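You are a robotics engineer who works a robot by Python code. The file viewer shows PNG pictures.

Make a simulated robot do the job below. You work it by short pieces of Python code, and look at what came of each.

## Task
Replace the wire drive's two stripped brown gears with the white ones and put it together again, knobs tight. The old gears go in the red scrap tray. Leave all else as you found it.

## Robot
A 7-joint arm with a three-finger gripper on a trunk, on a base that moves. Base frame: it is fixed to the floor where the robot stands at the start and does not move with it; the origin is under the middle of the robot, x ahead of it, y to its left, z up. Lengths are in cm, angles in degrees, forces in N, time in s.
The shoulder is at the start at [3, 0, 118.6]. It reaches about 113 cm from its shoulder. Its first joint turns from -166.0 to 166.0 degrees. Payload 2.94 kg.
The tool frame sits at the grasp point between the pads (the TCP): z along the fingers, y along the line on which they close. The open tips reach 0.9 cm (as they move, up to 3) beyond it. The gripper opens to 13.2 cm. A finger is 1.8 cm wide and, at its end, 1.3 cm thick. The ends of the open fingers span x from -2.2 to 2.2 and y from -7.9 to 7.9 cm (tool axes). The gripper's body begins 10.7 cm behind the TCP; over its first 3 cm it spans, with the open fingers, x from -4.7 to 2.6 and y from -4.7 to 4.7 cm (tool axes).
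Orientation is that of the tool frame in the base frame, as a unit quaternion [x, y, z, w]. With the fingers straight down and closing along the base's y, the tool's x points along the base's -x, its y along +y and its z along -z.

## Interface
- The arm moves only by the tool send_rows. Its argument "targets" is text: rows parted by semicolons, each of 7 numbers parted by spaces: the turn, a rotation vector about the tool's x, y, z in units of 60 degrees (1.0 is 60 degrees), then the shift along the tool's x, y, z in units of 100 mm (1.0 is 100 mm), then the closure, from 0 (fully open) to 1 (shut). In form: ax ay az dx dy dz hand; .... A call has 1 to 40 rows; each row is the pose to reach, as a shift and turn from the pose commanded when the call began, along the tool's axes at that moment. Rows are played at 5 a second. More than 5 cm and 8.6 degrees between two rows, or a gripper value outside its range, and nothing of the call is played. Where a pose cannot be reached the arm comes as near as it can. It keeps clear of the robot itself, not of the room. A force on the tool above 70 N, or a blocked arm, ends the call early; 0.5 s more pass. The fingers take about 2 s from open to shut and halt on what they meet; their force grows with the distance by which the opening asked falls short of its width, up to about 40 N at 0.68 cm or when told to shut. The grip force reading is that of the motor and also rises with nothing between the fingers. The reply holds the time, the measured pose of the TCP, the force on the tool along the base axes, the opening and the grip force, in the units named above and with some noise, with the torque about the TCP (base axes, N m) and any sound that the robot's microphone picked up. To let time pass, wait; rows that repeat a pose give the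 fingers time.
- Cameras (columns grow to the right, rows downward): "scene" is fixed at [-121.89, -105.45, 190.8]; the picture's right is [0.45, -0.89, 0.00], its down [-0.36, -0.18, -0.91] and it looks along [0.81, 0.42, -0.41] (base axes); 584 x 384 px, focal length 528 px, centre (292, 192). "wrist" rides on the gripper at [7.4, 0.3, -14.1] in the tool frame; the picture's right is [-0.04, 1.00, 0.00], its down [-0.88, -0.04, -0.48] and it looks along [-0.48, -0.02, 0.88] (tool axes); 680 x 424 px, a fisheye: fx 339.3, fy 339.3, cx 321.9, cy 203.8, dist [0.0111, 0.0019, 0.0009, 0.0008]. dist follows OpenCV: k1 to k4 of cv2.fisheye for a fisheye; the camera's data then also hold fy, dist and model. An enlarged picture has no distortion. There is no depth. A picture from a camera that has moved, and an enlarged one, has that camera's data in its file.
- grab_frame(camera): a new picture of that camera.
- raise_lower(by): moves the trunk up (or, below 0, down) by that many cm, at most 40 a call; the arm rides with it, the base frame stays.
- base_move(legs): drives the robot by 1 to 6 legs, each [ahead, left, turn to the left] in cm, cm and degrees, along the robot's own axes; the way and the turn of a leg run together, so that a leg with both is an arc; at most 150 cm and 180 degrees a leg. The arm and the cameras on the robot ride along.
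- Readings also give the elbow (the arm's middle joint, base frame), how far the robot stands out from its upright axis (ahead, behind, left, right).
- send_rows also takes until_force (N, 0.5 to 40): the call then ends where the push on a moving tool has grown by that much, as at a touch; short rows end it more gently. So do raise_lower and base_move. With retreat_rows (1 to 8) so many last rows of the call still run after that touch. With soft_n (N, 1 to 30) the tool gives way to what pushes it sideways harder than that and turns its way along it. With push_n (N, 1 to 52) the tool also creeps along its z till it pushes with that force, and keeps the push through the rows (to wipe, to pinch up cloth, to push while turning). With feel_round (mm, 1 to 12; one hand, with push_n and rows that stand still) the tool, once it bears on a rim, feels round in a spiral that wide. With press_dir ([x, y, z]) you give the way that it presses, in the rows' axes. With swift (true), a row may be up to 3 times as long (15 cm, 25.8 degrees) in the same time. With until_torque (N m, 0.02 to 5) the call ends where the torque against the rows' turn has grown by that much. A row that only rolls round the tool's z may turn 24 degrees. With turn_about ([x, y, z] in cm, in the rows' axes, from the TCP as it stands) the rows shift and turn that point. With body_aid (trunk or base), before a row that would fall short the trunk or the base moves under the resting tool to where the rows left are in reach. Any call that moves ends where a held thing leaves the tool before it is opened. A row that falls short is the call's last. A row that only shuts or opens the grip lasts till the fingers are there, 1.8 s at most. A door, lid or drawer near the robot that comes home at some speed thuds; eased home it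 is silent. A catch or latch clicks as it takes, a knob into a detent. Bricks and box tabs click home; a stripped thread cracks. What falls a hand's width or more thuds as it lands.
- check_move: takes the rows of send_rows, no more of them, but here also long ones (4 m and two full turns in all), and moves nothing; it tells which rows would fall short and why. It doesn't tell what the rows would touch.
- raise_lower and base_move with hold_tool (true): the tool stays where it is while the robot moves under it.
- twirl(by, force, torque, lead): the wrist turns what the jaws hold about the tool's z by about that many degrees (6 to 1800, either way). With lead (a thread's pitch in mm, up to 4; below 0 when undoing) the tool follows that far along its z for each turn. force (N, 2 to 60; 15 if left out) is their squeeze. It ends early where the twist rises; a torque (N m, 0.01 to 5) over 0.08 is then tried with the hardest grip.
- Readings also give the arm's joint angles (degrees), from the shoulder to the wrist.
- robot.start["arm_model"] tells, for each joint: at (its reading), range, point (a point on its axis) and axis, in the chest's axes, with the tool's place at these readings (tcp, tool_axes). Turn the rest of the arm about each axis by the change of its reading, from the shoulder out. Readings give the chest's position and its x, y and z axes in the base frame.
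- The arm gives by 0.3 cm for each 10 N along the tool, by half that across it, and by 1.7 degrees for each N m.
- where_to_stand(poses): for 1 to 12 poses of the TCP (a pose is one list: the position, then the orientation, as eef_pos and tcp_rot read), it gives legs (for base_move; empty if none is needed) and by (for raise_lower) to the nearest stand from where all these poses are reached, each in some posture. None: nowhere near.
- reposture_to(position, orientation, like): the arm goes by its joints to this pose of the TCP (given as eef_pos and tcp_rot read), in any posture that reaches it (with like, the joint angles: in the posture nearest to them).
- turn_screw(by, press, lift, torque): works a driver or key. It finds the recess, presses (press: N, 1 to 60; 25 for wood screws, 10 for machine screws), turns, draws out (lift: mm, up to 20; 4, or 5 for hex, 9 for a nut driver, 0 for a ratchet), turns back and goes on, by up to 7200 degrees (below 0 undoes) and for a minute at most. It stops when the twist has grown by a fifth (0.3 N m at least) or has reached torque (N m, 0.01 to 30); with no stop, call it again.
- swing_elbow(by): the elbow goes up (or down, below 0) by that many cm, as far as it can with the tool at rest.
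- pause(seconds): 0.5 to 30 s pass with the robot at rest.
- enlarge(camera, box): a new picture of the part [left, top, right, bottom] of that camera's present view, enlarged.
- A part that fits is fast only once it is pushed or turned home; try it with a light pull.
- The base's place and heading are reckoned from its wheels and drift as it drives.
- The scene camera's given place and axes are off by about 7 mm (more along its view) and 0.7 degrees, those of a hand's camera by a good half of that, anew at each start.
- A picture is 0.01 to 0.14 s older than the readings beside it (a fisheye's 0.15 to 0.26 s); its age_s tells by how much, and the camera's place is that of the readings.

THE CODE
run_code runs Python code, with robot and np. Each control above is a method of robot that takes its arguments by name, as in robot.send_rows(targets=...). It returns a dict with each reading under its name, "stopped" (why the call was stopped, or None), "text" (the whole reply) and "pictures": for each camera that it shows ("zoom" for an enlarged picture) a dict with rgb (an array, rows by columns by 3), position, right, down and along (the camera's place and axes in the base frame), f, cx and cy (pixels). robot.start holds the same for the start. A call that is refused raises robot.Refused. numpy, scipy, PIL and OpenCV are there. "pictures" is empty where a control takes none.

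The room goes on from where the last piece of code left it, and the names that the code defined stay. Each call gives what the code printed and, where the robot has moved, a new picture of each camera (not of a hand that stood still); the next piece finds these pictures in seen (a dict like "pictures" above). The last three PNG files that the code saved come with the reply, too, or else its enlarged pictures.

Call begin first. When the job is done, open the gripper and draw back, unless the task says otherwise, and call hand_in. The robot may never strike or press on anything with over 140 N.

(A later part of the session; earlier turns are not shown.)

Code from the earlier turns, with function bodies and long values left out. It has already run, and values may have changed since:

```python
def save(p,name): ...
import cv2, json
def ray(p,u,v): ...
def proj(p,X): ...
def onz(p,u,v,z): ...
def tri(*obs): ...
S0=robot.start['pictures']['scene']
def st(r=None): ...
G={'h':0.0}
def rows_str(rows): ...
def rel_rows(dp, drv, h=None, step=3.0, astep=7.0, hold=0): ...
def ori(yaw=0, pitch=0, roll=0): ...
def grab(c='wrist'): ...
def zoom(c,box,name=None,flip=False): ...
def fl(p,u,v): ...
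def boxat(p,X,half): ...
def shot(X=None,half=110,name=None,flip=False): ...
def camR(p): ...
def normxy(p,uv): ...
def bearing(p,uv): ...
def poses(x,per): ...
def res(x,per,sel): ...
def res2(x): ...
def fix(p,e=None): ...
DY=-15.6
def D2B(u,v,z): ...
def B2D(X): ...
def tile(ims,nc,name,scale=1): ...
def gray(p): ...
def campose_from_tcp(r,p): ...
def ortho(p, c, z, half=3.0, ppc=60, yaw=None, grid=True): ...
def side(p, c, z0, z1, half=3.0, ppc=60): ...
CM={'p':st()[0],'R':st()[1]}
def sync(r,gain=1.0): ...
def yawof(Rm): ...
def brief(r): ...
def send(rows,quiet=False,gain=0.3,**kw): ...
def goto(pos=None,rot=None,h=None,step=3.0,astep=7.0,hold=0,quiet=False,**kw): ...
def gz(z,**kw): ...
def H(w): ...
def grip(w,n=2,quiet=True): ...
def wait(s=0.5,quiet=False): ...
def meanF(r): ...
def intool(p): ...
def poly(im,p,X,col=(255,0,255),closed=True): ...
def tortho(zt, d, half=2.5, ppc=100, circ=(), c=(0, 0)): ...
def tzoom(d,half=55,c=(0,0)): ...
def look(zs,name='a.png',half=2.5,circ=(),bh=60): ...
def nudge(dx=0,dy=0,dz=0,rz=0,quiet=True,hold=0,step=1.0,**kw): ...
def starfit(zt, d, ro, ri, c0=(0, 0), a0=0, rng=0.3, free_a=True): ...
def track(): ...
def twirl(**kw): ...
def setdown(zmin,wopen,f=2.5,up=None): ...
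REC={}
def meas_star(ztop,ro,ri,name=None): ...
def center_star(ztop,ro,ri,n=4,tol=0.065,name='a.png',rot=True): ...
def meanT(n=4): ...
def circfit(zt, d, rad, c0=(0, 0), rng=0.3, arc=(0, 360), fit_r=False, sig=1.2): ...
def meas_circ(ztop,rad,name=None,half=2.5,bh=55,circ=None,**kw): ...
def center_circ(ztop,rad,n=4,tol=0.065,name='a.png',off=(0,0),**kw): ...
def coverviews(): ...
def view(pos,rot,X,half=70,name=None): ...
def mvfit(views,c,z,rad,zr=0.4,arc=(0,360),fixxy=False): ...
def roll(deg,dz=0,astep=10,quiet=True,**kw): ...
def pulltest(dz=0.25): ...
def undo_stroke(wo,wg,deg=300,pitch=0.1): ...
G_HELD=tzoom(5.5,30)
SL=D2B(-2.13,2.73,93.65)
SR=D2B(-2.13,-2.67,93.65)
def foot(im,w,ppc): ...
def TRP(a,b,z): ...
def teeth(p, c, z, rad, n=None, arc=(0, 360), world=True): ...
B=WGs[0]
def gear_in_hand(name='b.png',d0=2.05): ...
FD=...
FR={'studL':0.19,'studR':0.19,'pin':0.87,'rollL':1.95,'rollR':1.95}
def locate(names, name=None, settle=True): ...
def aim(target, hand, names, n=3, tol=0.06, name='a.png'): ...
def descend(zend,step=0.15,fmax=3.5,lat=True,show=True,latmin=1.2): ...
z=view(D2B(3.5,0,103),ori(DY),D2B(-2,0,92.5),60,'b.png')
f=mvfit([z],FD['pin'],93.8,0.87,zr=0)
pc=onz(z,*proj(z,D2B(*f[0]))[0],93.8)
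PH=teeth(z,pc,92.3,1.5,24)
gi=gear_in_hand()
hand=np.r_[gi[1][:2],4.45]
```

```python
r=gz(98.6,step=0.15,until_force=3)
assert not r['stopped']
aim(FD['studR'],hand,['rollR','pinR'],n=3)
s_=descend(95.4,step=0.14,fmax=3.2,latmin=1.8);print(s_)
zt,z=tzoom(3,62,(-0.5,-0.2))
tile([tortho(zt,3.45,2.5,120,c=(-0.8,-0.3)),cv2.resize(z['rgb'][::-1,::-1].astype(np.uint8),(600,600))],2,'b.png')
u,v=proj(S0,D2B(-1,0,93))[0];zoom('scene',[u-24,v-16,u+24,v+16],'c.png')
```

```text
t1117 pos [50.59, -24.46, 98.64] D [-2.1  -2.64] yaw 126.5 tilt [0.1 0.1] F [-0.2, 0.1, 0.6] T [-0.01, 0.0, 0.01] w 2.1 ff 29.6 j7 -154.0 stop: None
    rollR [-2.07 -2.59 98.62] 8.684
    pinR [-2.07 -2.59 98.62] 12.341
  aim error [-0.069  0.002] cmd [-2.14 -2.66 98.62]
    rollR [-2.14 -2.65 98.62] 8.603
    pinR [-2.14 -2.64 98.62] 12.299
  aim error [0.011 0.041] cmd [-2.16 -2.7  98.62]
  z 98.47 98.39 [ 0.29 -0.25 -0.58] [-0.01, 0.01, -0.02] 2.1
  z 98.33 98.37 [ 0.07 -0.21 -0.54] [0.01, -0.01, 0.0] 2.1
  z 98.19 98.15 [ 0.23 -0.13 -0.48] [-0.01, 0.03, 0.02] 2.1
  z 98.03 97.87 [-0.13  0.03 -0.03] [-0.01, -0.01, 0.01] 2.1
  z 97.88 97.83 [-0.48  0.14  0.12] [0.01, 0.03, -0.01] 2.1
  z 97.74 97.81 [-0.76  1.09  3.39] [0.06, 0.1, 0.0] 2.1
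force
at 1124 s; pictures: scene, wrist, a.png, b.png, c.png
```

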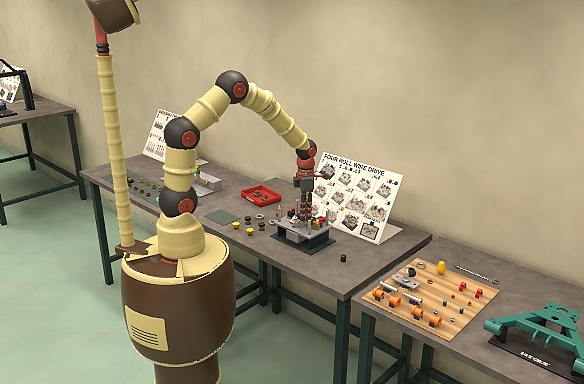

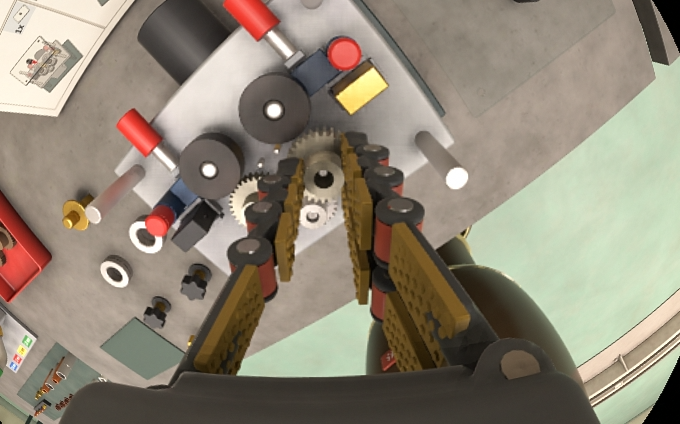

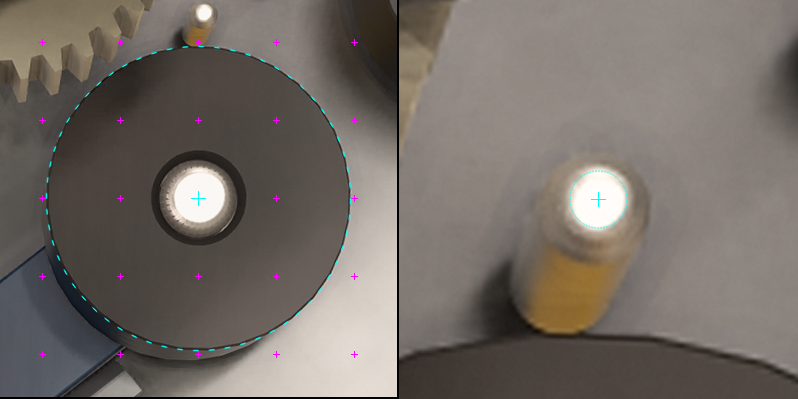

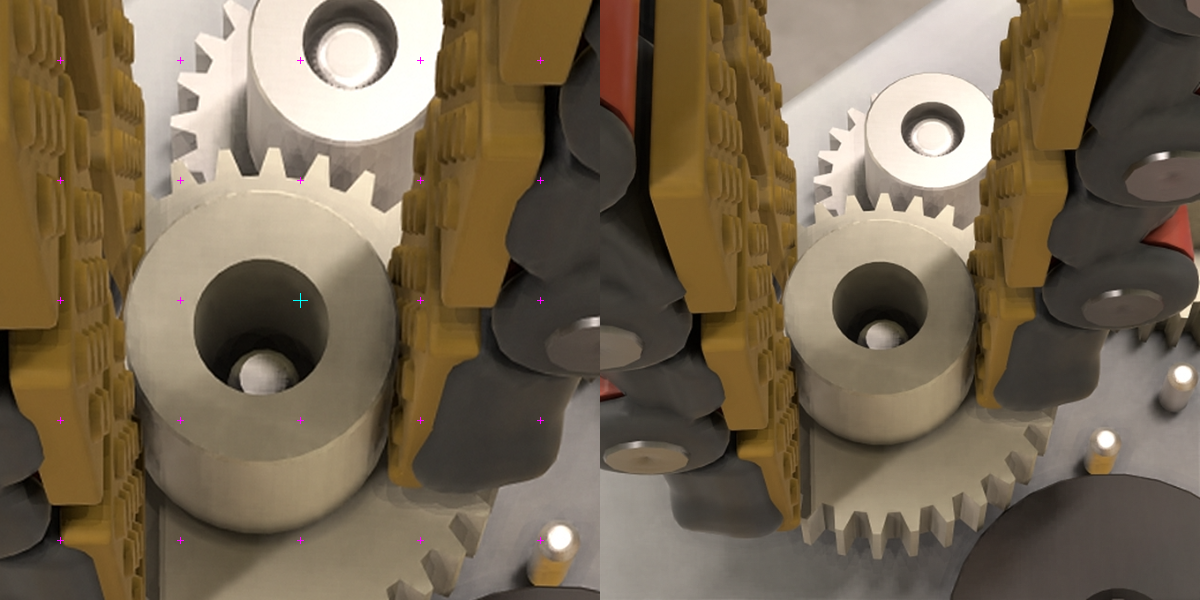

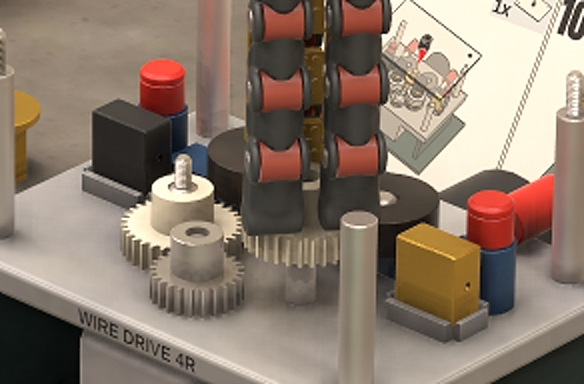

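```python
def ease(mag=0.06):
    F=meanF(wait(0.5,True));t=CM['R'].inv().apply([F[0],F[1],0]);t=t/np.linalg.norm(t)*mag
    r=send([[0,0,0,t[0]/10,t[1]/10,0,G['h']]]*4,quiet=True,gain=0);print('  ease',F,'->',meanF(r));return meanF(r)
for k in range(3):
    F=ease()
    if F[2]<1.5: break
if F[2]<3:
    s_=descend(95.4,step=0.14,fmax=3.2,latmin=1.5);print(s_)
zt,z=tzoom(3,62,(-0.5,-0.2))
tile([tortho(zt,3.45,2.5,120,c=(-0.8,-0.3)),cv2.resize(z['rgb'][::-1,::-1].astype(np.uint8),(600,600))],2,'b.png')
u,v=proj(S0,D2B(-1,0,93))[0];zoom('scene',[u-24,v-16,u+24,v+16],'c.png')
```

```text
ease [-0.84  1.52  3.65] -> [-0.55  1.72  3.58]
  ease [-0.55  1.71  3.08] -> [ 1.34  0.3  -0.61]
  z 97.6 97.59 [ 0.39 -0.59  0.04] [0.0, -0.04, 0.02] 2.1
  z 97.46 97.45 [ 0.34 -0.06 -0.14] [-0.02, 0.01, 0.0] 2.1
  z 97.32 97.31 [ 1.07 -0.15 -0.26] [0.0, -0.01, 0.02] 2.1
  z 97.17 97.09 [1.49 1.25 0.5 ] [0.04, -0.08, -0.01] 2.1
     eased [1.31 1.48 0.14]
  z 97.01 96.86 [ 0.19 -0.9  -0.33] [-0.02, -0.02, -0.02] 2.1
  z 96.86 96.74 [0.1  0.21 0.29] [-0.02, 0.05, -0.03] 2.1
  z 96.73 96.78 [ 0.69 -0.47 -0.12] [-0.01, -0.06, -0.02] 2.1
  z 96.58 96.48 [ 0.81  0.65 -0.61] [0.04, -0.06, 0.02] 2.1
  z 96.44 96.51 [-0.01  0.38 -0.2 ] [0.0, 0.02, -0.01] 2.1
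  z 96.31 96.36 [ 0.1  -0.46  0.19] [-0.04, 0.02, -0.01] 2.1
  z 96.17 96.2 [-1.46 -0.46 -0.07] [-0.02, 0.02, 0.04] 2.1
     eased [ 0.71 -0.91  0.23]
  z 96.03 95.96 [ 1.34  0.17 -0.09] [0.03, -0.02, 0.01] 2.1
  z 95.88 95.82 [ 1.73  0.95 -0.05] [0.0, -0.04, 0.01] 2.1
     eased [ 0.23 -0.59 -0.31]
  z 95.74 95.64 [-1.21 -2.29  0.48] [-0.09, 0.04, 0.01] 2.1
     eased [-0.16  0.06 -0.09]
  z 95.6 95.57 [1.3  0.99 0.65] [0.02, -0.05, 0.03] 2.1
     eased [ 2.53 -0.39  0.38]
  z 95.46 95.53 [ 0.14 -0.33  2.17] [-0.01, 0.05, 0.02] 2.1
  z 95.4 95.53 [-1.02 -1.45  4.32] [0.0, 0.06, 0.0] 2.1
     eased [-2.51 -0.68  4.68]
force
at 1148 s; pictures: scene, wrist, b.png, c.png
```

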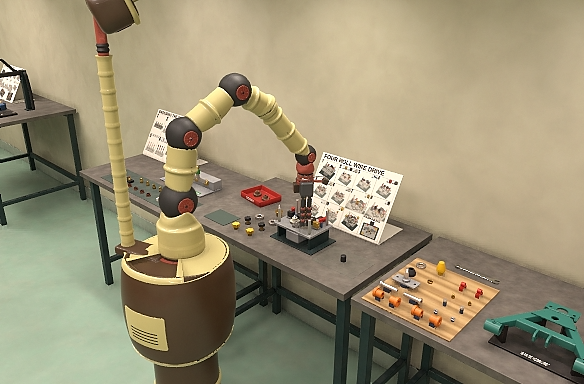

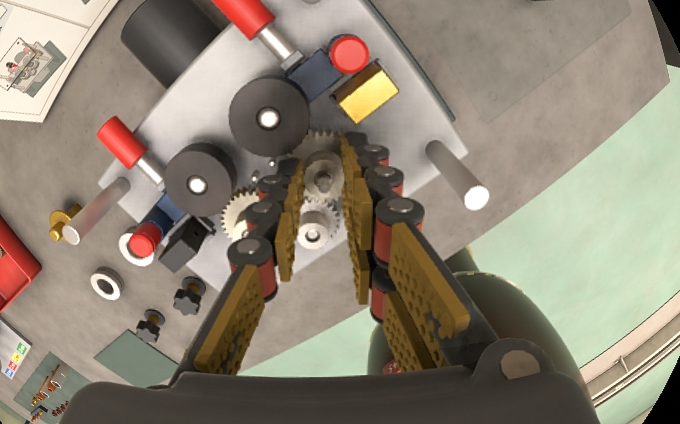

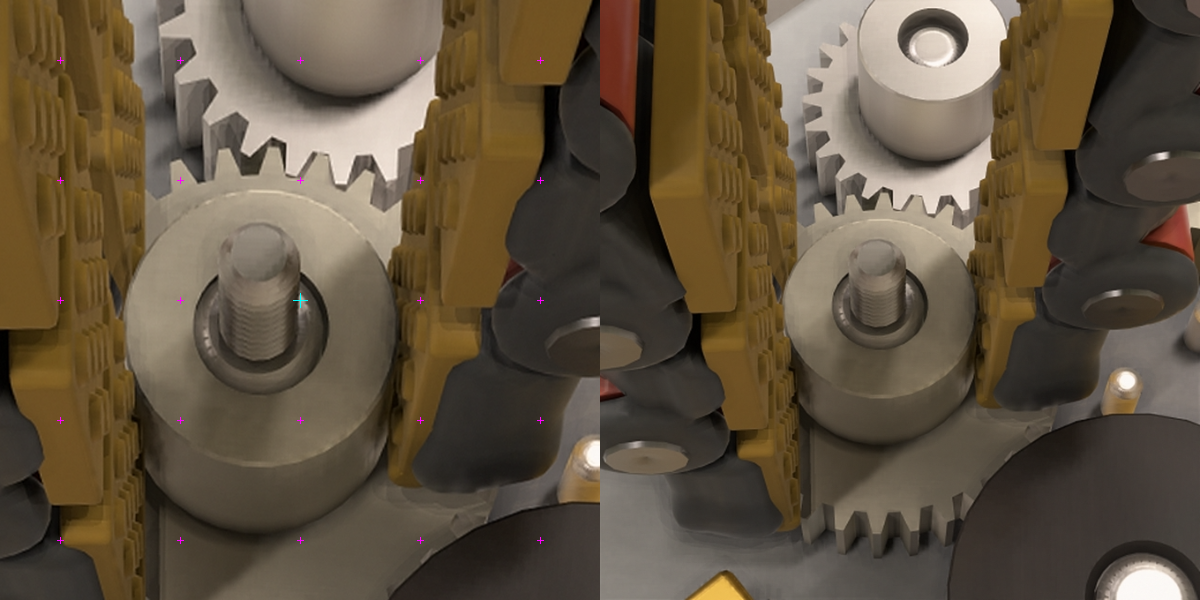

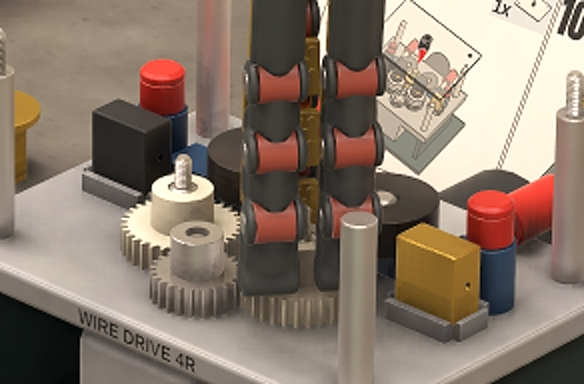

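```python
r=nudge(dz=-0.12,hold=1)
r=grip(2.9,quiet=False)
gz(99,step=0.5,quiet=True);gz(106,quiet=True);grip(9)
goto(D2B(-4,0,106),ori(50),quiet=True)
V=[]
view(D2B(-8,0,102),ori(DY,35),D2B(-2,0,92.5),60,'b.png')
goto(D2B(-4,6,108),ori(DY),quiet=True)
X=REC['rR'][0]
goto([X[0],X[1],108],ori(DY),h=H(4.8),quiet=True)
gz(90,quiet=True)
center_circ(85.18,1.96,n=3,tol=0.1,half=3,bh=70)
r=gz(87.35,step=0.15,until_force=3)
center_circ(85.18,1.96,n=5,tol=0.06,half=3,bh=70)
r=grip(4.25);r=grip(3.4,quiet=False)
r=gz(89.5,step=0.2);r=wait()
def ring_in_hand(name='c.png',d0=2.2):
    zt,z=tzoom(2.8,70)
    h=circfit(zt,d0,1.96,fit_r=True);b=circfit(zt,d0,1.2,c0=h[:2],rng=0.09,fit_r=True)
    print('ring',h,'bore',b)
    tile([tortho(zt,d0,2.5,100,(1.96,1.2),c=h[:2]),tortho(zt,d0+1.4,2.5,100,(1.96,1.1),c=h[:2])],2,name)
    return h,b
ri=ring_in_hand()
```

```text
t1150 pos [50.42, -24.32, 95.48] D [-2.3  -2.55] yaw 126.4 tilt [-0.1  0.1] F [0.1, -0.2, -0.2] T [0.02, -0.02, 0.0] w 2.82 ff 0.0 j7 -153.9 stop: None
   > mean force: [-0.5, -0.02, 0.54]
  circ [ 0.024 -0.019  1.96   9.268] [ 0.96 26.92 89.98]
t1172 pos [61.45, 3.26, 87.32] D [ 0.91 26.98] yaw -15.6 tilt [0.1 0.1] F [-0.3, 0.2, -0.3] T [0.01, 0.0, 0.01] w 4.85 ff 0.0 j7 18.8 stop: None
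  circ [-0.067  0.038  1.96   9.46 ] [ 0.94 26.94 87.34]
  circ [ 0.087  0.002  1.96  10.083] [ 0.98 26.96 87.34]
  circ [-0.006 -0.015  1.96   9.658] [ 0.92 26.97 87.34]
t1178 pos [61.49, 3.26, 87.38] D [ 0.95 26.99] yaw -15.7 tilt [-0.  -0.2] F [0.0, -0.2, -0.4] T [0.02, -0.01, 0.02] w 3.93 ff 22.7 j7 19.3 stop: None
   > mean force: [0.27, 0.01, -0.01]
t1180 pos [61.58, 3.16, 89.65] D [ 1.06 26.92] yaw -15.7 tilt [-0.  -0.2] F [-0.6, -0.4, -2.0] T [-0.02, 0.0, 0.01] w 3.93 ff 23.2 j7 19.3 stop: None
t1181 pos [61.37, 3.24, 89.68] D [ 0.84 26.94] yaw -15.7 tilt [-0.  -0.2] F [0.0, -0.6, -0.4] T [0.03, 0.01, 0.04] w 3.93 ff 23.1 j7 19.2 stop: None
   > mean force: [-0.01, 0.01, -0.75]
ring [-0.021 -0.     1.973  7.603] bore [ 0.001 -0.003  1.113  9.154]
at 1181 s; pictures: scene, wrist, b.png, a.png, c.png
```

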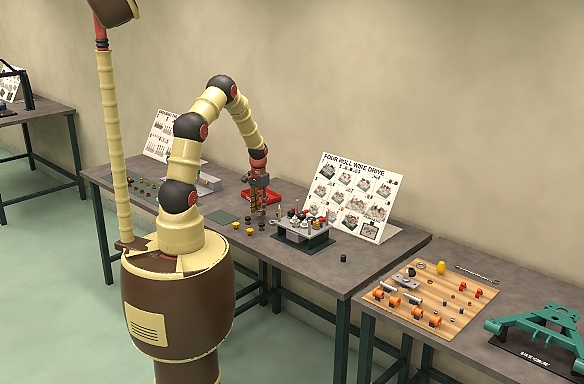

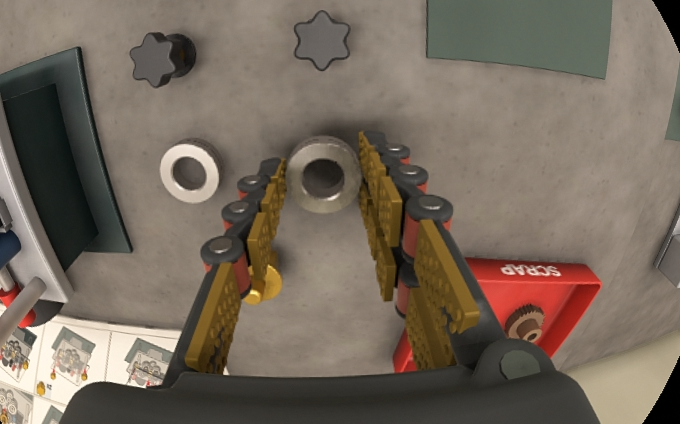

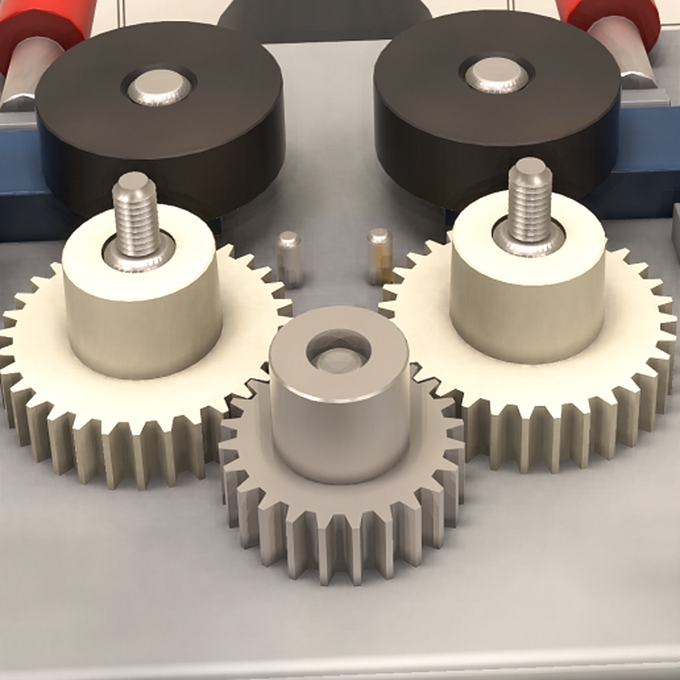

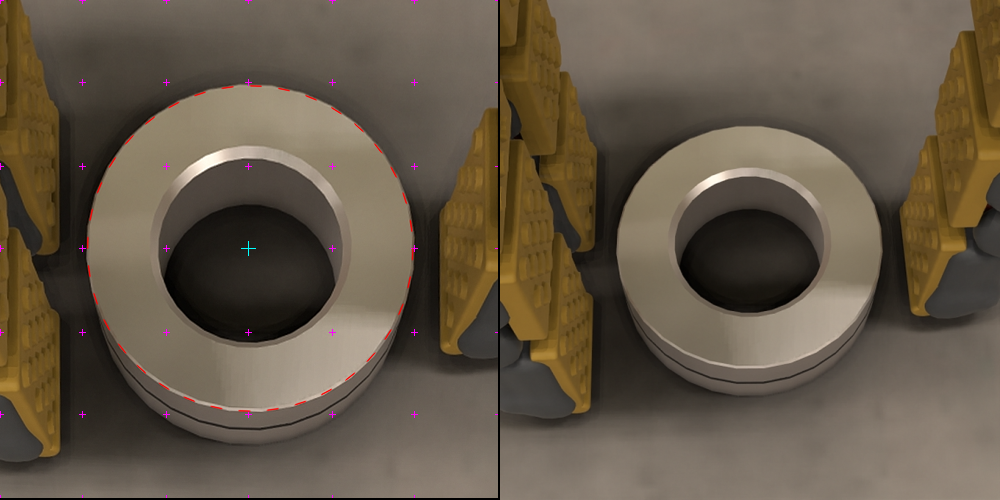

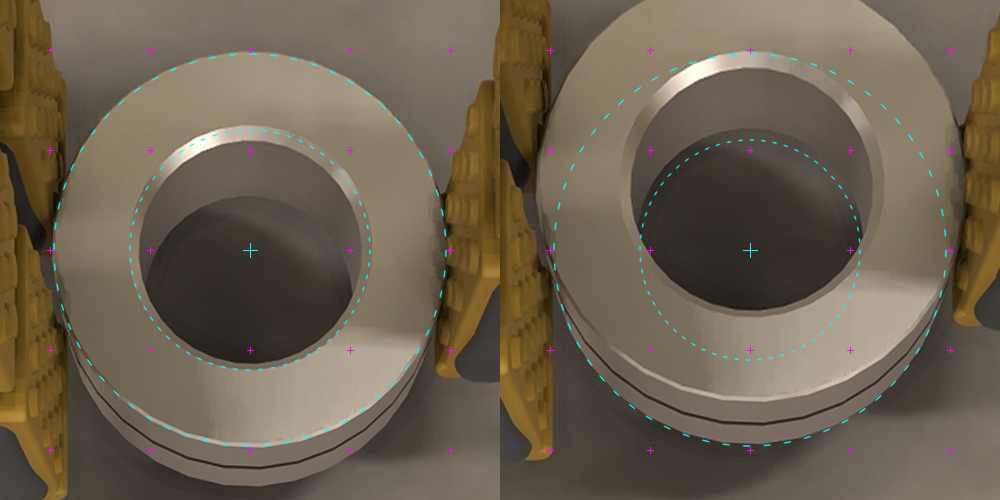

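```python
gz(108,quiet=True)
goto(D2B(-2,10,108),ori(60),quiet=True)
goto(np.r_[SR[:2],108],ori(DY+142.5),quiet=True)
goto(D2B(-2.18,-2.66,99.3),ori(DY+142.5),until_force=4,step=1.0)
ri=ring_in_hand('b.png')
hand=np.r_[ri[0][:2],3.6]
aim(FD['studR'],hand,['rollR','pinR'],n=2,tol=0.1)
r=gz(97.6,step=0.15,until_force=3)
assert not r['stopped']
aim(FD['studR'],hand,['rollR','pinR'],n=4,tol=0.055)
s_=descend(95.55,step=0.14,fmax=3.2,latmin=1.5);print(s_)
print(meas_circ(CM['p'][2]-2.2,1.96,'c.png',half=3,bh=70))
```

```text
t1193 pos [50.43, -24.5, 99.33] D [-2.24 -2.72] yaw 127.0 tilt [ 0.1 -0.1] F [0.3, 0.4, -1.6] T [0.0, -0.01, 0.0] w 3.93 ff 23.1 j7 -154.4 stop: None
ring [-0.009 -0.003  1.969  7.755] bore [-0.044 -0.004  1.219  8.407]
    rollR [-2.12 -2.58 99.31] 8.605
    pinR [-2.13 -2.59 99.31] 11.728
  aim error [-0.006 -0.086] cmd [-2.21 -2.69 99.31]
t1196 pos [50.61, -24.38, 97.61] D [-2.1  -2.56] yaw 127.0 tilt [ 0.1 -0.1] F [-0.7, -0.2, -0.5] T [0.04, 0.0, 0.01] w 3.93 ff 23.2 j7 -154.4 stop: None
    rollR [-2.12 -2.55 97.6 ] 7.638
    pinR [-2.13 -2.56 97.6 ] 11.044
  aim error [-0.017 -0.109] cmd [-2.17 -2.64 97.6 ]
    rollR [-2.12 -2.63 97.64] 8.467
    pinR [-2.13 -2.64 97.64] 10.87
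  aim error [ 0.001 -0.036] cmd [-2.15 -2.72 97.64]
  z 97.51 97.56 [-0.02 -0.04 -0.9 ] [-0.01, -0.01, 0.01] 3.93
  z 97.37 97.38 [ 0.18 -0.24 -1.2 ] [0.0, 0.03, 0.01] 3.93
  z 97.23 97.25 [ 0.05  0.02 -0.64] [0.04, -0.01, 0.03] 3.93
  z 97.09 97.06 [ 0.32 -0.31 -0.98] [0.02, 0.02, -0.01] 3.93
  z 96.96 97.02 [ 0.24  0.02 -0.95] [0.02, -0.03, 0.0] 3.93
  z 96.82 96.82 [ 0.09  0.29 -1.11] [-0.01, 0.0, -0.01] 3.93
  z 96.68 96.73 [ 0.09 -0.39 -0.96] [0.01, -0.01, 0.0] 3.93
  z 96.54 96.48 [ 0.02  0.09 -1.25] [0.0, 0.02, 0.01] 3.93
  z 96.38 96.26 [ 0.04  0.02 -0.71] [0.0, 0.01, 0.0] 3.93
  z 96.24 96.17 [ 0.2   0.23 -1.19] [0.01, -0.01, 0.0] 3.93
  z 96.09 96.0 [ 0.28 -0.41 -0.88] [0.04, -0.02, 0.0] 3.93
  z 95.94 95.92 [ 0.32  0.13 -1.34] [-0.01, -0.03, 0.02] 3.93
  z 95.81 95.86 [-0.34  0.29 -0.38] [0.06, 0.04, 0.0] 3.93
  z 95.67 95.86 [ 0.35 -0.58  3.68] [0.07, -0.07, -0.03] 3.93
force
[-0.011 -0.011  1.96   7.472]
at 1211 s; pictures: scene, wrist, b.png, a.png, c.png
```

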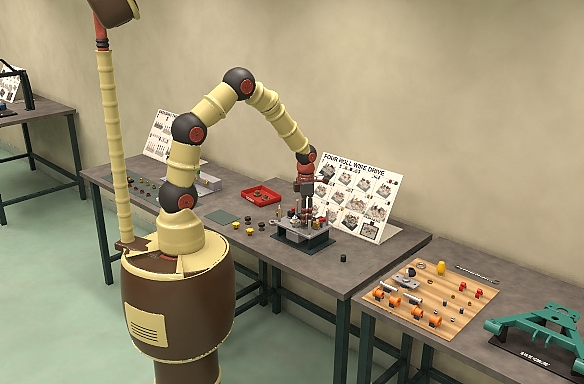

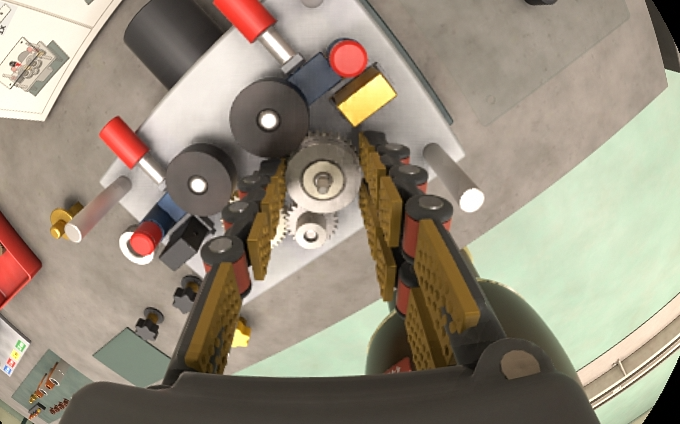

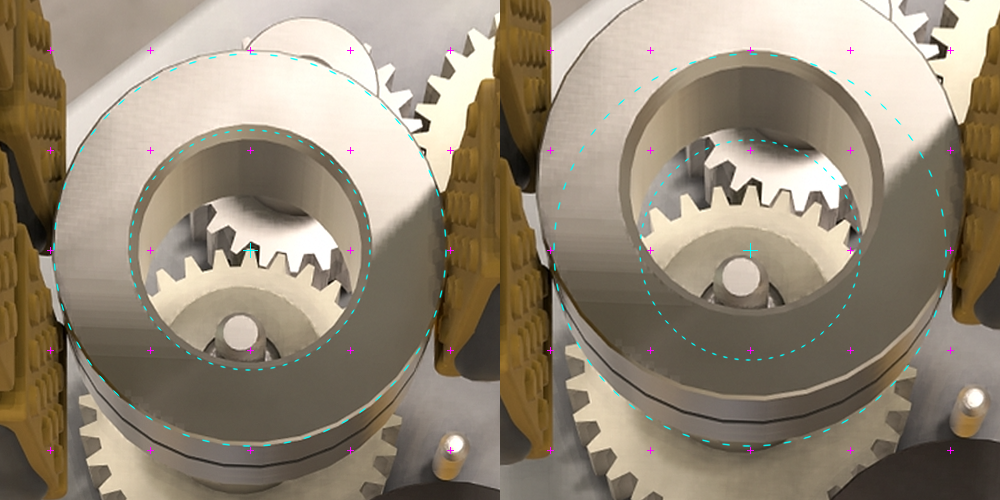

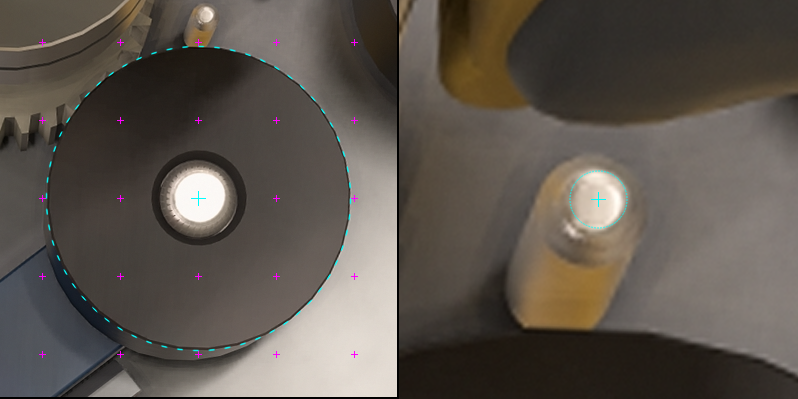

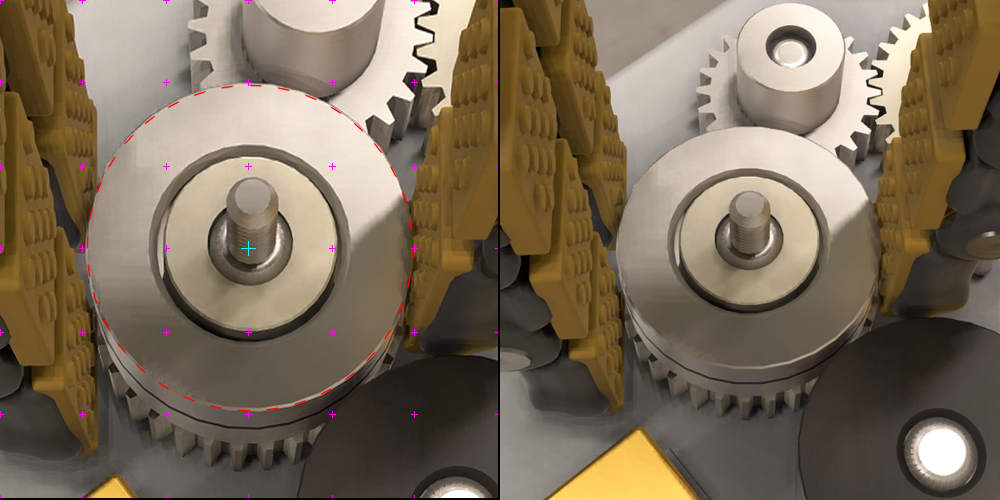

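```python
r=nudge(dz=-0.12,hold=1)
r=grip(4.55,quiet=False)
r=gz(99,step=0.3,quiet=True);gz(108,quiet=True)
goto(D2B(-2,10,108),ori(50),quiet=True)
X=REC['rL'][0]
goto([X[0],X[1],108],ori(DY),h=H(4.85),quiet=True)
gz(90,quiet=True)
center_circ(85.18,1.96,n=3,tol=0.1,half=3,bh=70)
r=gz(87.35,step=0.15,until_force=3)
center_circ(85.18,1.96,n=5,tol=0.06,half=3,bh=70)
r=grip(4.25);r=grip(3.4,quiet=False)
r=gz(89.5,step=0.2);r=wait()
ri=ring_in_hand()
gz(108,quiet=True)
goto(np.r_[SL[:2],108],ori(DY+37.5),quiet=True)
goto(D2B(-2.18,2.68,99.3),ori(DY+37.5),until_force=4,step=1.0)
ri=ring_in_hand('b.png')
hand=np.r_[ri[0][:2],3.6]
aim(FD['studL'],hand,['pin','studR'],n=2,tol=0.1)
r=gz(97.6,step=0.15,until_force=3)
assert not r['stopped']
aim(FD['studL'],hand,['pin','studR'],n=4,tol=0.055)
s_=descend(95.55,step=0.14,fmax=3.2,latmin=1.5);print(s_)
print(meas_circ(CM['p'][2]-2.2,1.96,'c.png',half=3,bh=70))
```

```text
t1213 pos [50.56, -24.48, 95.78] D [-2.12 -2.67] yaw 127.0 tilt [0. 0.] F [-0.7, -0.2, -0.9] T [-0.03, 0.05, 0.0] w 4.55 ff 0.0 j7 -154.5 stop: None
   > mean force: [0.21, -0.07, 0.33]
  circ [0.139 0.003 1.96  9.412] [ 1.25 18.59 89.96]
  circ [0.101 0.069 1.96  8.982] [ 1.19 18.56 89.93]
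  circ [-0.125 -0.021  1.96   7.798] [ 1.04 18.59 89.96]
t1230 pos [59.24, -4.95, 87.35] D [ 0.99 18.48] yaw -15.9 tilt [ 0.2 -0. ] F [-0.5, 1.2, 0.2] T [0.01, 0.02, 0.04] w 4.83 ff 0.0 j7 10.7 stop: None
  circ [-0.091 -0.041  1.96  10.335] [ 1.02 18.54 87.35]
  circ [-0.012 -0.119  1.96   9.773] [ 1.1  18.63 87.33]
  circ [ 0.004  0.03   1.96  10.581] [ 1.17 18.49 87.35]
t1235 pos [59.51, -5.06, 87.39] D [ 1.28 18.44] yaw -15.9 tilt [ 0.1 -0.1] F [-1.7, 0.2, 1.9] T [0.01, -0.01, 0.03] w 3.91 ff 23.2 j7 10.8 stop: None
   > mean force: [-0.4, -0.01, 0.55]
t1238 pos [59.5, -5.06, 89.49] D [ 1.27 18.44] yaw -15.9 tilt [ 0.1 -0.1] F [0.4, 0.3, -0.5] T [0.0, 0.03, -0.01] w 3.91 ff 23.8 j7 10.8 stop: None
t1238 pos [59.49, -5.06, 89.47] D [ 1.26 18.44] yaw -15.7 tilt [ 0.1 -0.1] F [-1.1, 1.2, -0.3] T [-0.01, 0.01, 0.04] w 3.91 ff 23.0 j7 10.8 stop: None
   > mean force: [-0.19, 0.19, -1.2]
ring [0.034 0.008 1.965 7.75 ] bore [0.056 0.009 1.107 8.914]
t1246 pos [52.03, -19.39, 99.28] D [-2.07  2.63] yaw 22.0 tilt [-0.1 -0. ] F [0.8, 1.1, -0.2] T [-0.03, 0.03, -0.03] w 3.91 ff 23.7 j7 -43.5 stop: None
ring [0.003 0.01  1.953 8.439] bore [0.055 0.006 1.109 6.958]
    pin [-2.04  2.74 99.3 ] 10.729
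    studR [-1.99  2.71 99.3 ] 11.594
  aim error [-0.085  0.001] cmd [-2.13  2.66 99.3 ]
t1250 pos [51.87, -19.25, 97.42] D [-2.27  2.72] yaw 22.0 tilt [-0.2 -0. ] F [0.6, -0.6, -1.6] T [0.02, 0.0, 0.01] w 3.91 ff 23.5 j7 -43.5 stop: None
    pin [-2.07  2.73 97.53] 9.711
    studR [-2.03  2.73 97.53] 10.811
  aim error [-0.051 -0.007] cmd [-2.19  2.69 97.53]
  z 97.39 97.45 [ 0.02 -0.08 -1.11] [0.0, -0.01, 0.0] 3.91
  z 97.24 97.15 [ 0.11 -0.19 -0.56] [0.02, -0.01, 0.0] 3.91
  z 97.11 97.17 [-0.14  0.42 -0.71] [0.01, -0.02, -0.02] 3.91
  z 96.97 96.98 [-0.16  0.12 -0.98] [0.0, 0.03, 0.03] 3.91
  z 96.82 96.76 [ 0.3  -0.1  -0.86] [0.02, 0.0, 0.0] 3.91
  z 96.69 96.71 [ 0.01 -0.14 -1.  ] [-0.02, -0.01, 0.03] 3.91
  z 96.55 96.56 [-0.02  0.42 -0.82] [0.0, 0.01, 0.01] 3.91
  z 96.43 96.58 [-0.81 -0.53 -0.64] [0.03, 0.01, 0.02] 3.91
  z 96.28 96.23 [-0.42  0.09 -0.84] [0.0, -0.02, 0.04] 3.91
  z 96.14 96.15 [ 0.04  0.22 -0.77] [0.0, 0.01, -0.02] 3.91
  z 96.0 96.03 [-0.15 -0.05 -0.58] [-0.04, 0.01, -0.01] 3.91
  z 95.87 95.95 [ 0.31 -0.26 -0.14] [0.03, -0.03, 0.01] 3.91
  z 95.73 95.95 [-1.7  -0.6   4.02] [0.01, 0.03, 0.02] 3.91
     eased [-0.78  0.34  4.01]
force
[0.036 0.012 1.96  8.476]
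at 1263 s; pictures: scene, wrist, b.png, a.png, c.png
```

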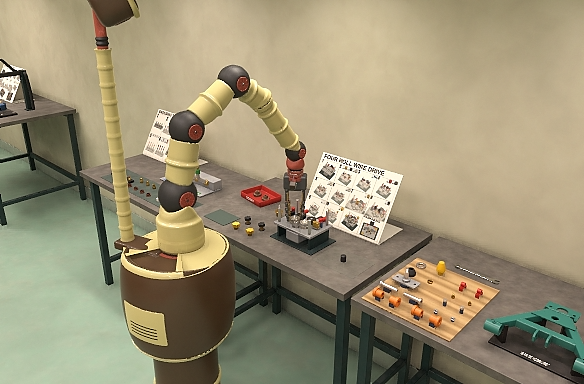

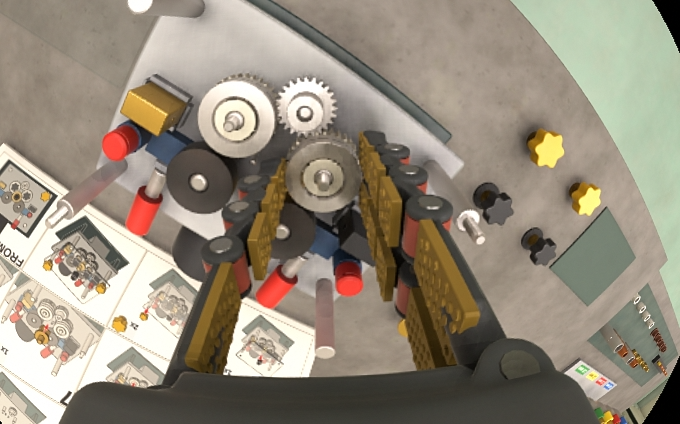

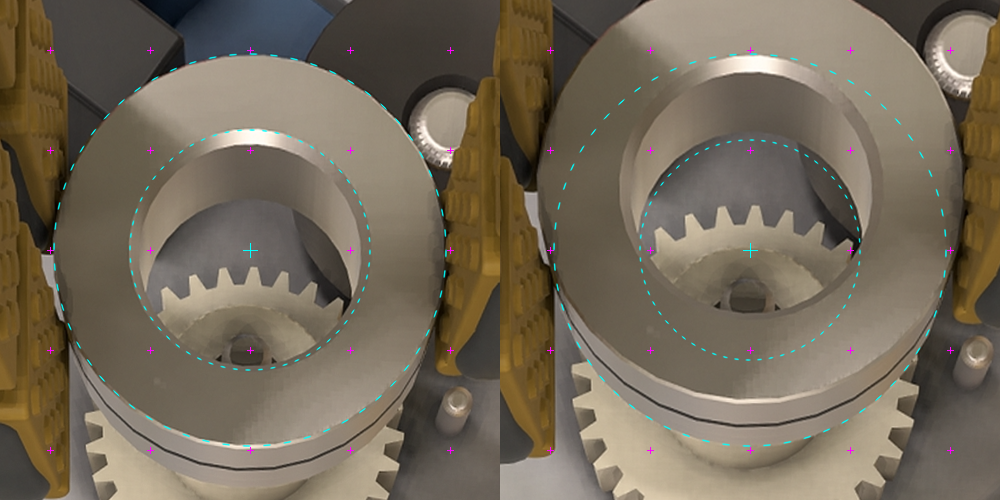

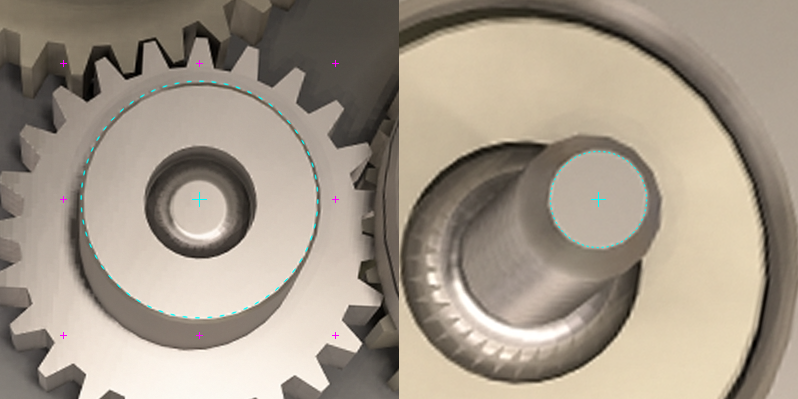

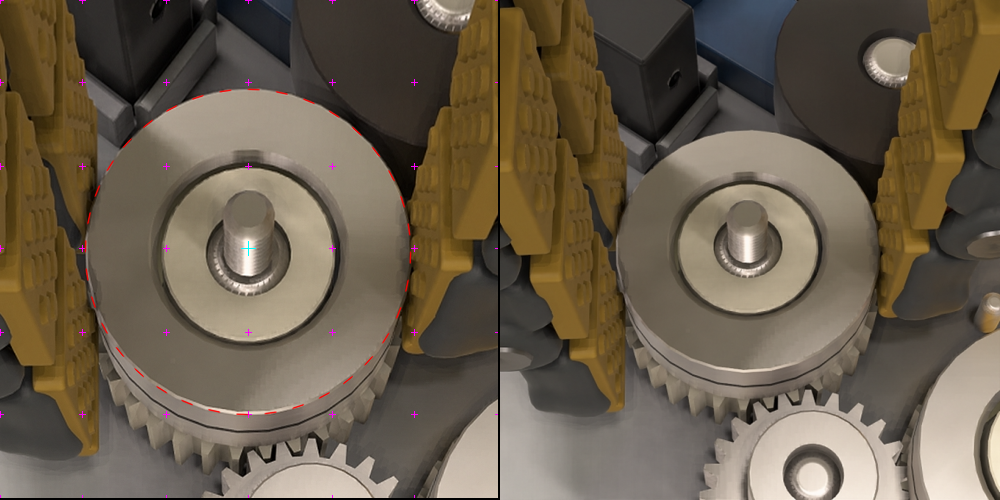

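```python
r=nudge(dz=-0.12,hold=1)
r=grip(4.55,quiet=False)
r=gz(99,step=0.3,quiet=True);gz(108,quiet=True)
X=REC['g'][0]
goto([X[0],X[1],108],ori(DY-90),h=H(2.8),quiet=True)
gz(92.3,quiet=True)
center_circ(88.05,0.7,n=3,tol=0.1,half=2,arc=(90,270))
r=gz(90.12,step=0.2,until_force=3)
center_circ(88.05,0.7,n=6,tol=0.05,half=2,arc=(90,270),off=(0.03,0.03))
r=grip(1.75);r=grip(0.85,quiet=False)
r=gz(92.5,step=0.2);r=wait()
print(meas_circ(CM['p'][2]-2.1,0.7,'a.png',half=2,arc=(90,270)))
G2=tzoom(5.5,30)
tile([tortho(G_HELD[0],6.4,2,150),tortho(G2[0],6.4,2,150)],2,'b.png')
```

```text
t1265 pos [52.06, -19.34, 95.95] D [-2.06  2.69] yaw 22.0 tilt [-0.1 -0. ] F [0.9, -0.7, -0.4] T [0.03, -0.04, 0.0] w 4.57 ff 0.0 j7 -43.6 stop: None
   > mean force: [0.25, 0.16, 0.72]
  circ [-0.12  -0.157  0.7   13.332] [ 8.63 22.13 92.38]
  circ [ 0.028  0.039  0.7   13.047] [ 8.5  22.03 92.46]
t1280 pos [67.41, -3.64, 90.02] D [ 8.5  21.94] yaw -105.5 tilt [ 0.2 -0. ] F [0.1, -0.1, 0.8] T [0.03, 0.01, -0.02] w 2.75 ff 0.1 j7 102.1 stop: None
  circ [ 0.135  0.086  0.7   13.375] [ 8.5  22.   90.06]
  circ [-0.008  0.104  0.7   12.94 ] [ 8.47 22.11 90.06]
  circ [ 0.053  0.013  0.7   13.492] [ 8.53 22.05 90.11]
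t1284 pos [67.35, -3.45, 89.91] D [ 8.4 22.1] yaw -105.5 tilt [-0.3  0. ] F [0.4, 0.1, -0.7] T [0.0, 0.01, -0.02] w 1.28 ff 22.1 j7 102.0 stop: None
   > mean force: [0.14, 0.22, 0.03]
t1287 pos [67.43, -3.48, 92.51] D [ 8.48 22.09] yaw -105.5 tilt [-0.3  0. ] F [0.5, -0.4, -1.5] T [0.03, 0.05, -0.02] w 1.28 ff 21.1 j7 102.1 stop: None
t1288 pos [67.44, -3.47, 92.48] D [ 8.49 22.11] yaw -105.5 tilt [-0.3  0. ] F [1.0, 0.4, 0.0] T [0.0, 0.03, 0.0] w 1.28 ff 22.0 j7 102.1 stop: None
   > mean force: [-0.34, 0.03, -0.65]
[-0.022  0.044  0.7   10.537]
at 1288 s; pictures: scene, wrist, a.png, b.png
```

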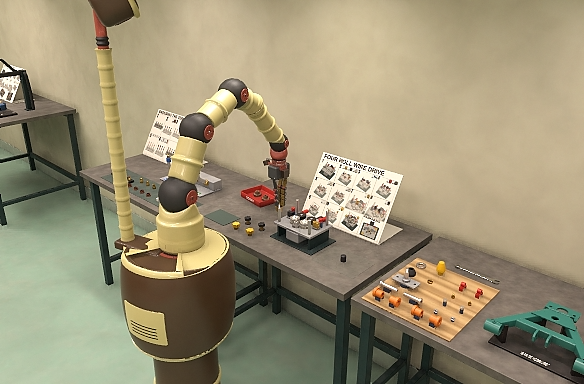

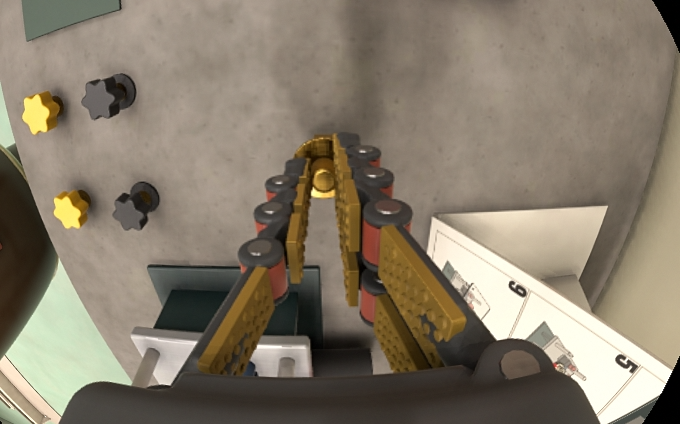

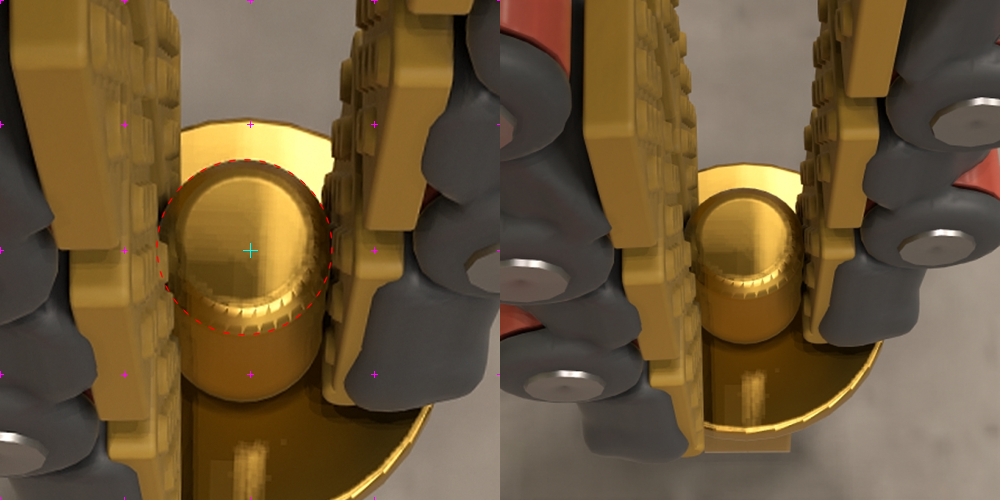

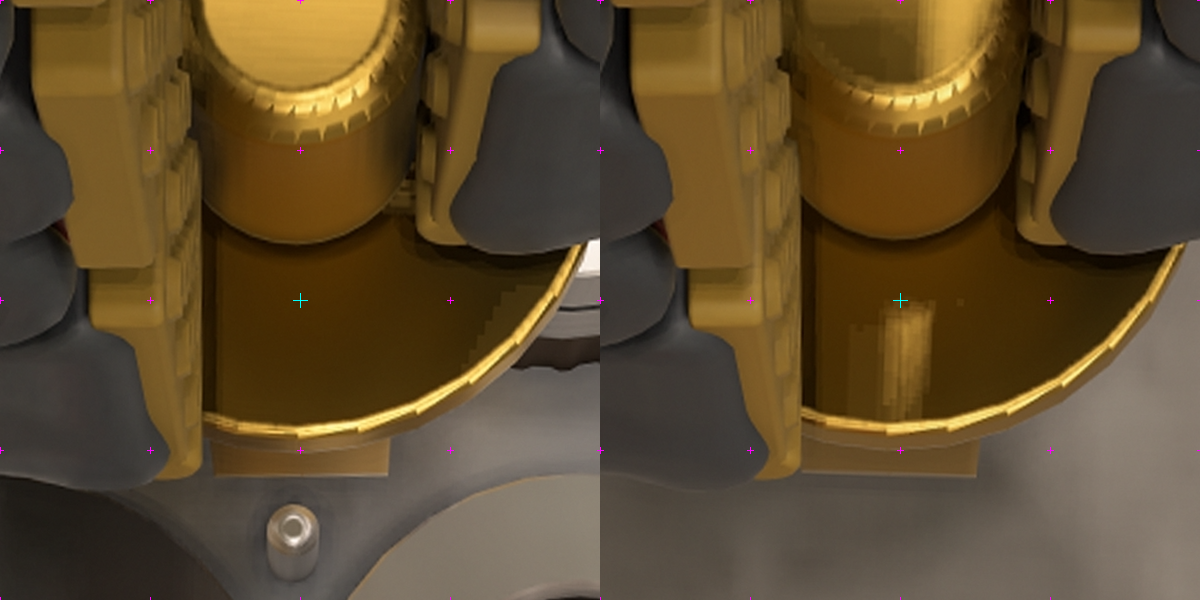

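```python
gz(109,quiet=True)
GT=D2B(-0.085,0.02,92)
goto(np.r_[GT[:2],109],ori(DY-90-0.5),quiet=True)
goto(D2B(-0.17,0.0,101.4),ori(DY-90-0.5),until_force=4,step=1.0)
hand=np.array([-0.01,0.06,6.35])
aim(GT,hand,['studL','rollL','pinL'],n=4,tol=0.05)
G3=tzoom(6.5,36)
tile([tortho(G_HELD[0],6.4,2,150),tortho(G3[0],6.4,2,150)],2,'b.png')
```

```text
t1296 pos [53.07, -22.38, 101.06] D [-0.27  0.03] yaw -105.9 tilt [ 0.2 -0. ] F [-0.1, -0.7, -1.4] T [0.03, 0.02, 0.0] w 1.28 ff 21.3 j7 81.5 stop: None
    studL [ -0.49   0.01 101.26] 6.464
    rollL [ -0.2   -0.   101.26] 7.354
    pinL [ -0.21  -0.05 101.26] 7.845
  aim error [0.155 0.   ] cmd [ -0.22   0.01 101.26]
    studL [ -0.51  -0.07 101.25] 7.394
    rollL [ -0.1    0.03 101.25] 7.308
    pinL [ -0.11  -0.02 101.25] 8.287
  aim error [0.092 0.027] cmd [ -0.15   0.06 101.25]
    studL [ -0.42  -0.   101.27] 7.235
    rollL [ -0.05   0.05 101.27] 7.206
    pinL [ -0.04  -0.   101.27] 8.749
  aim error [0.015 0.01 ] cmd [ -0.11   0.09 101.27]
at 1298 s; pictures: scene, wrist, a.png, b.png
```

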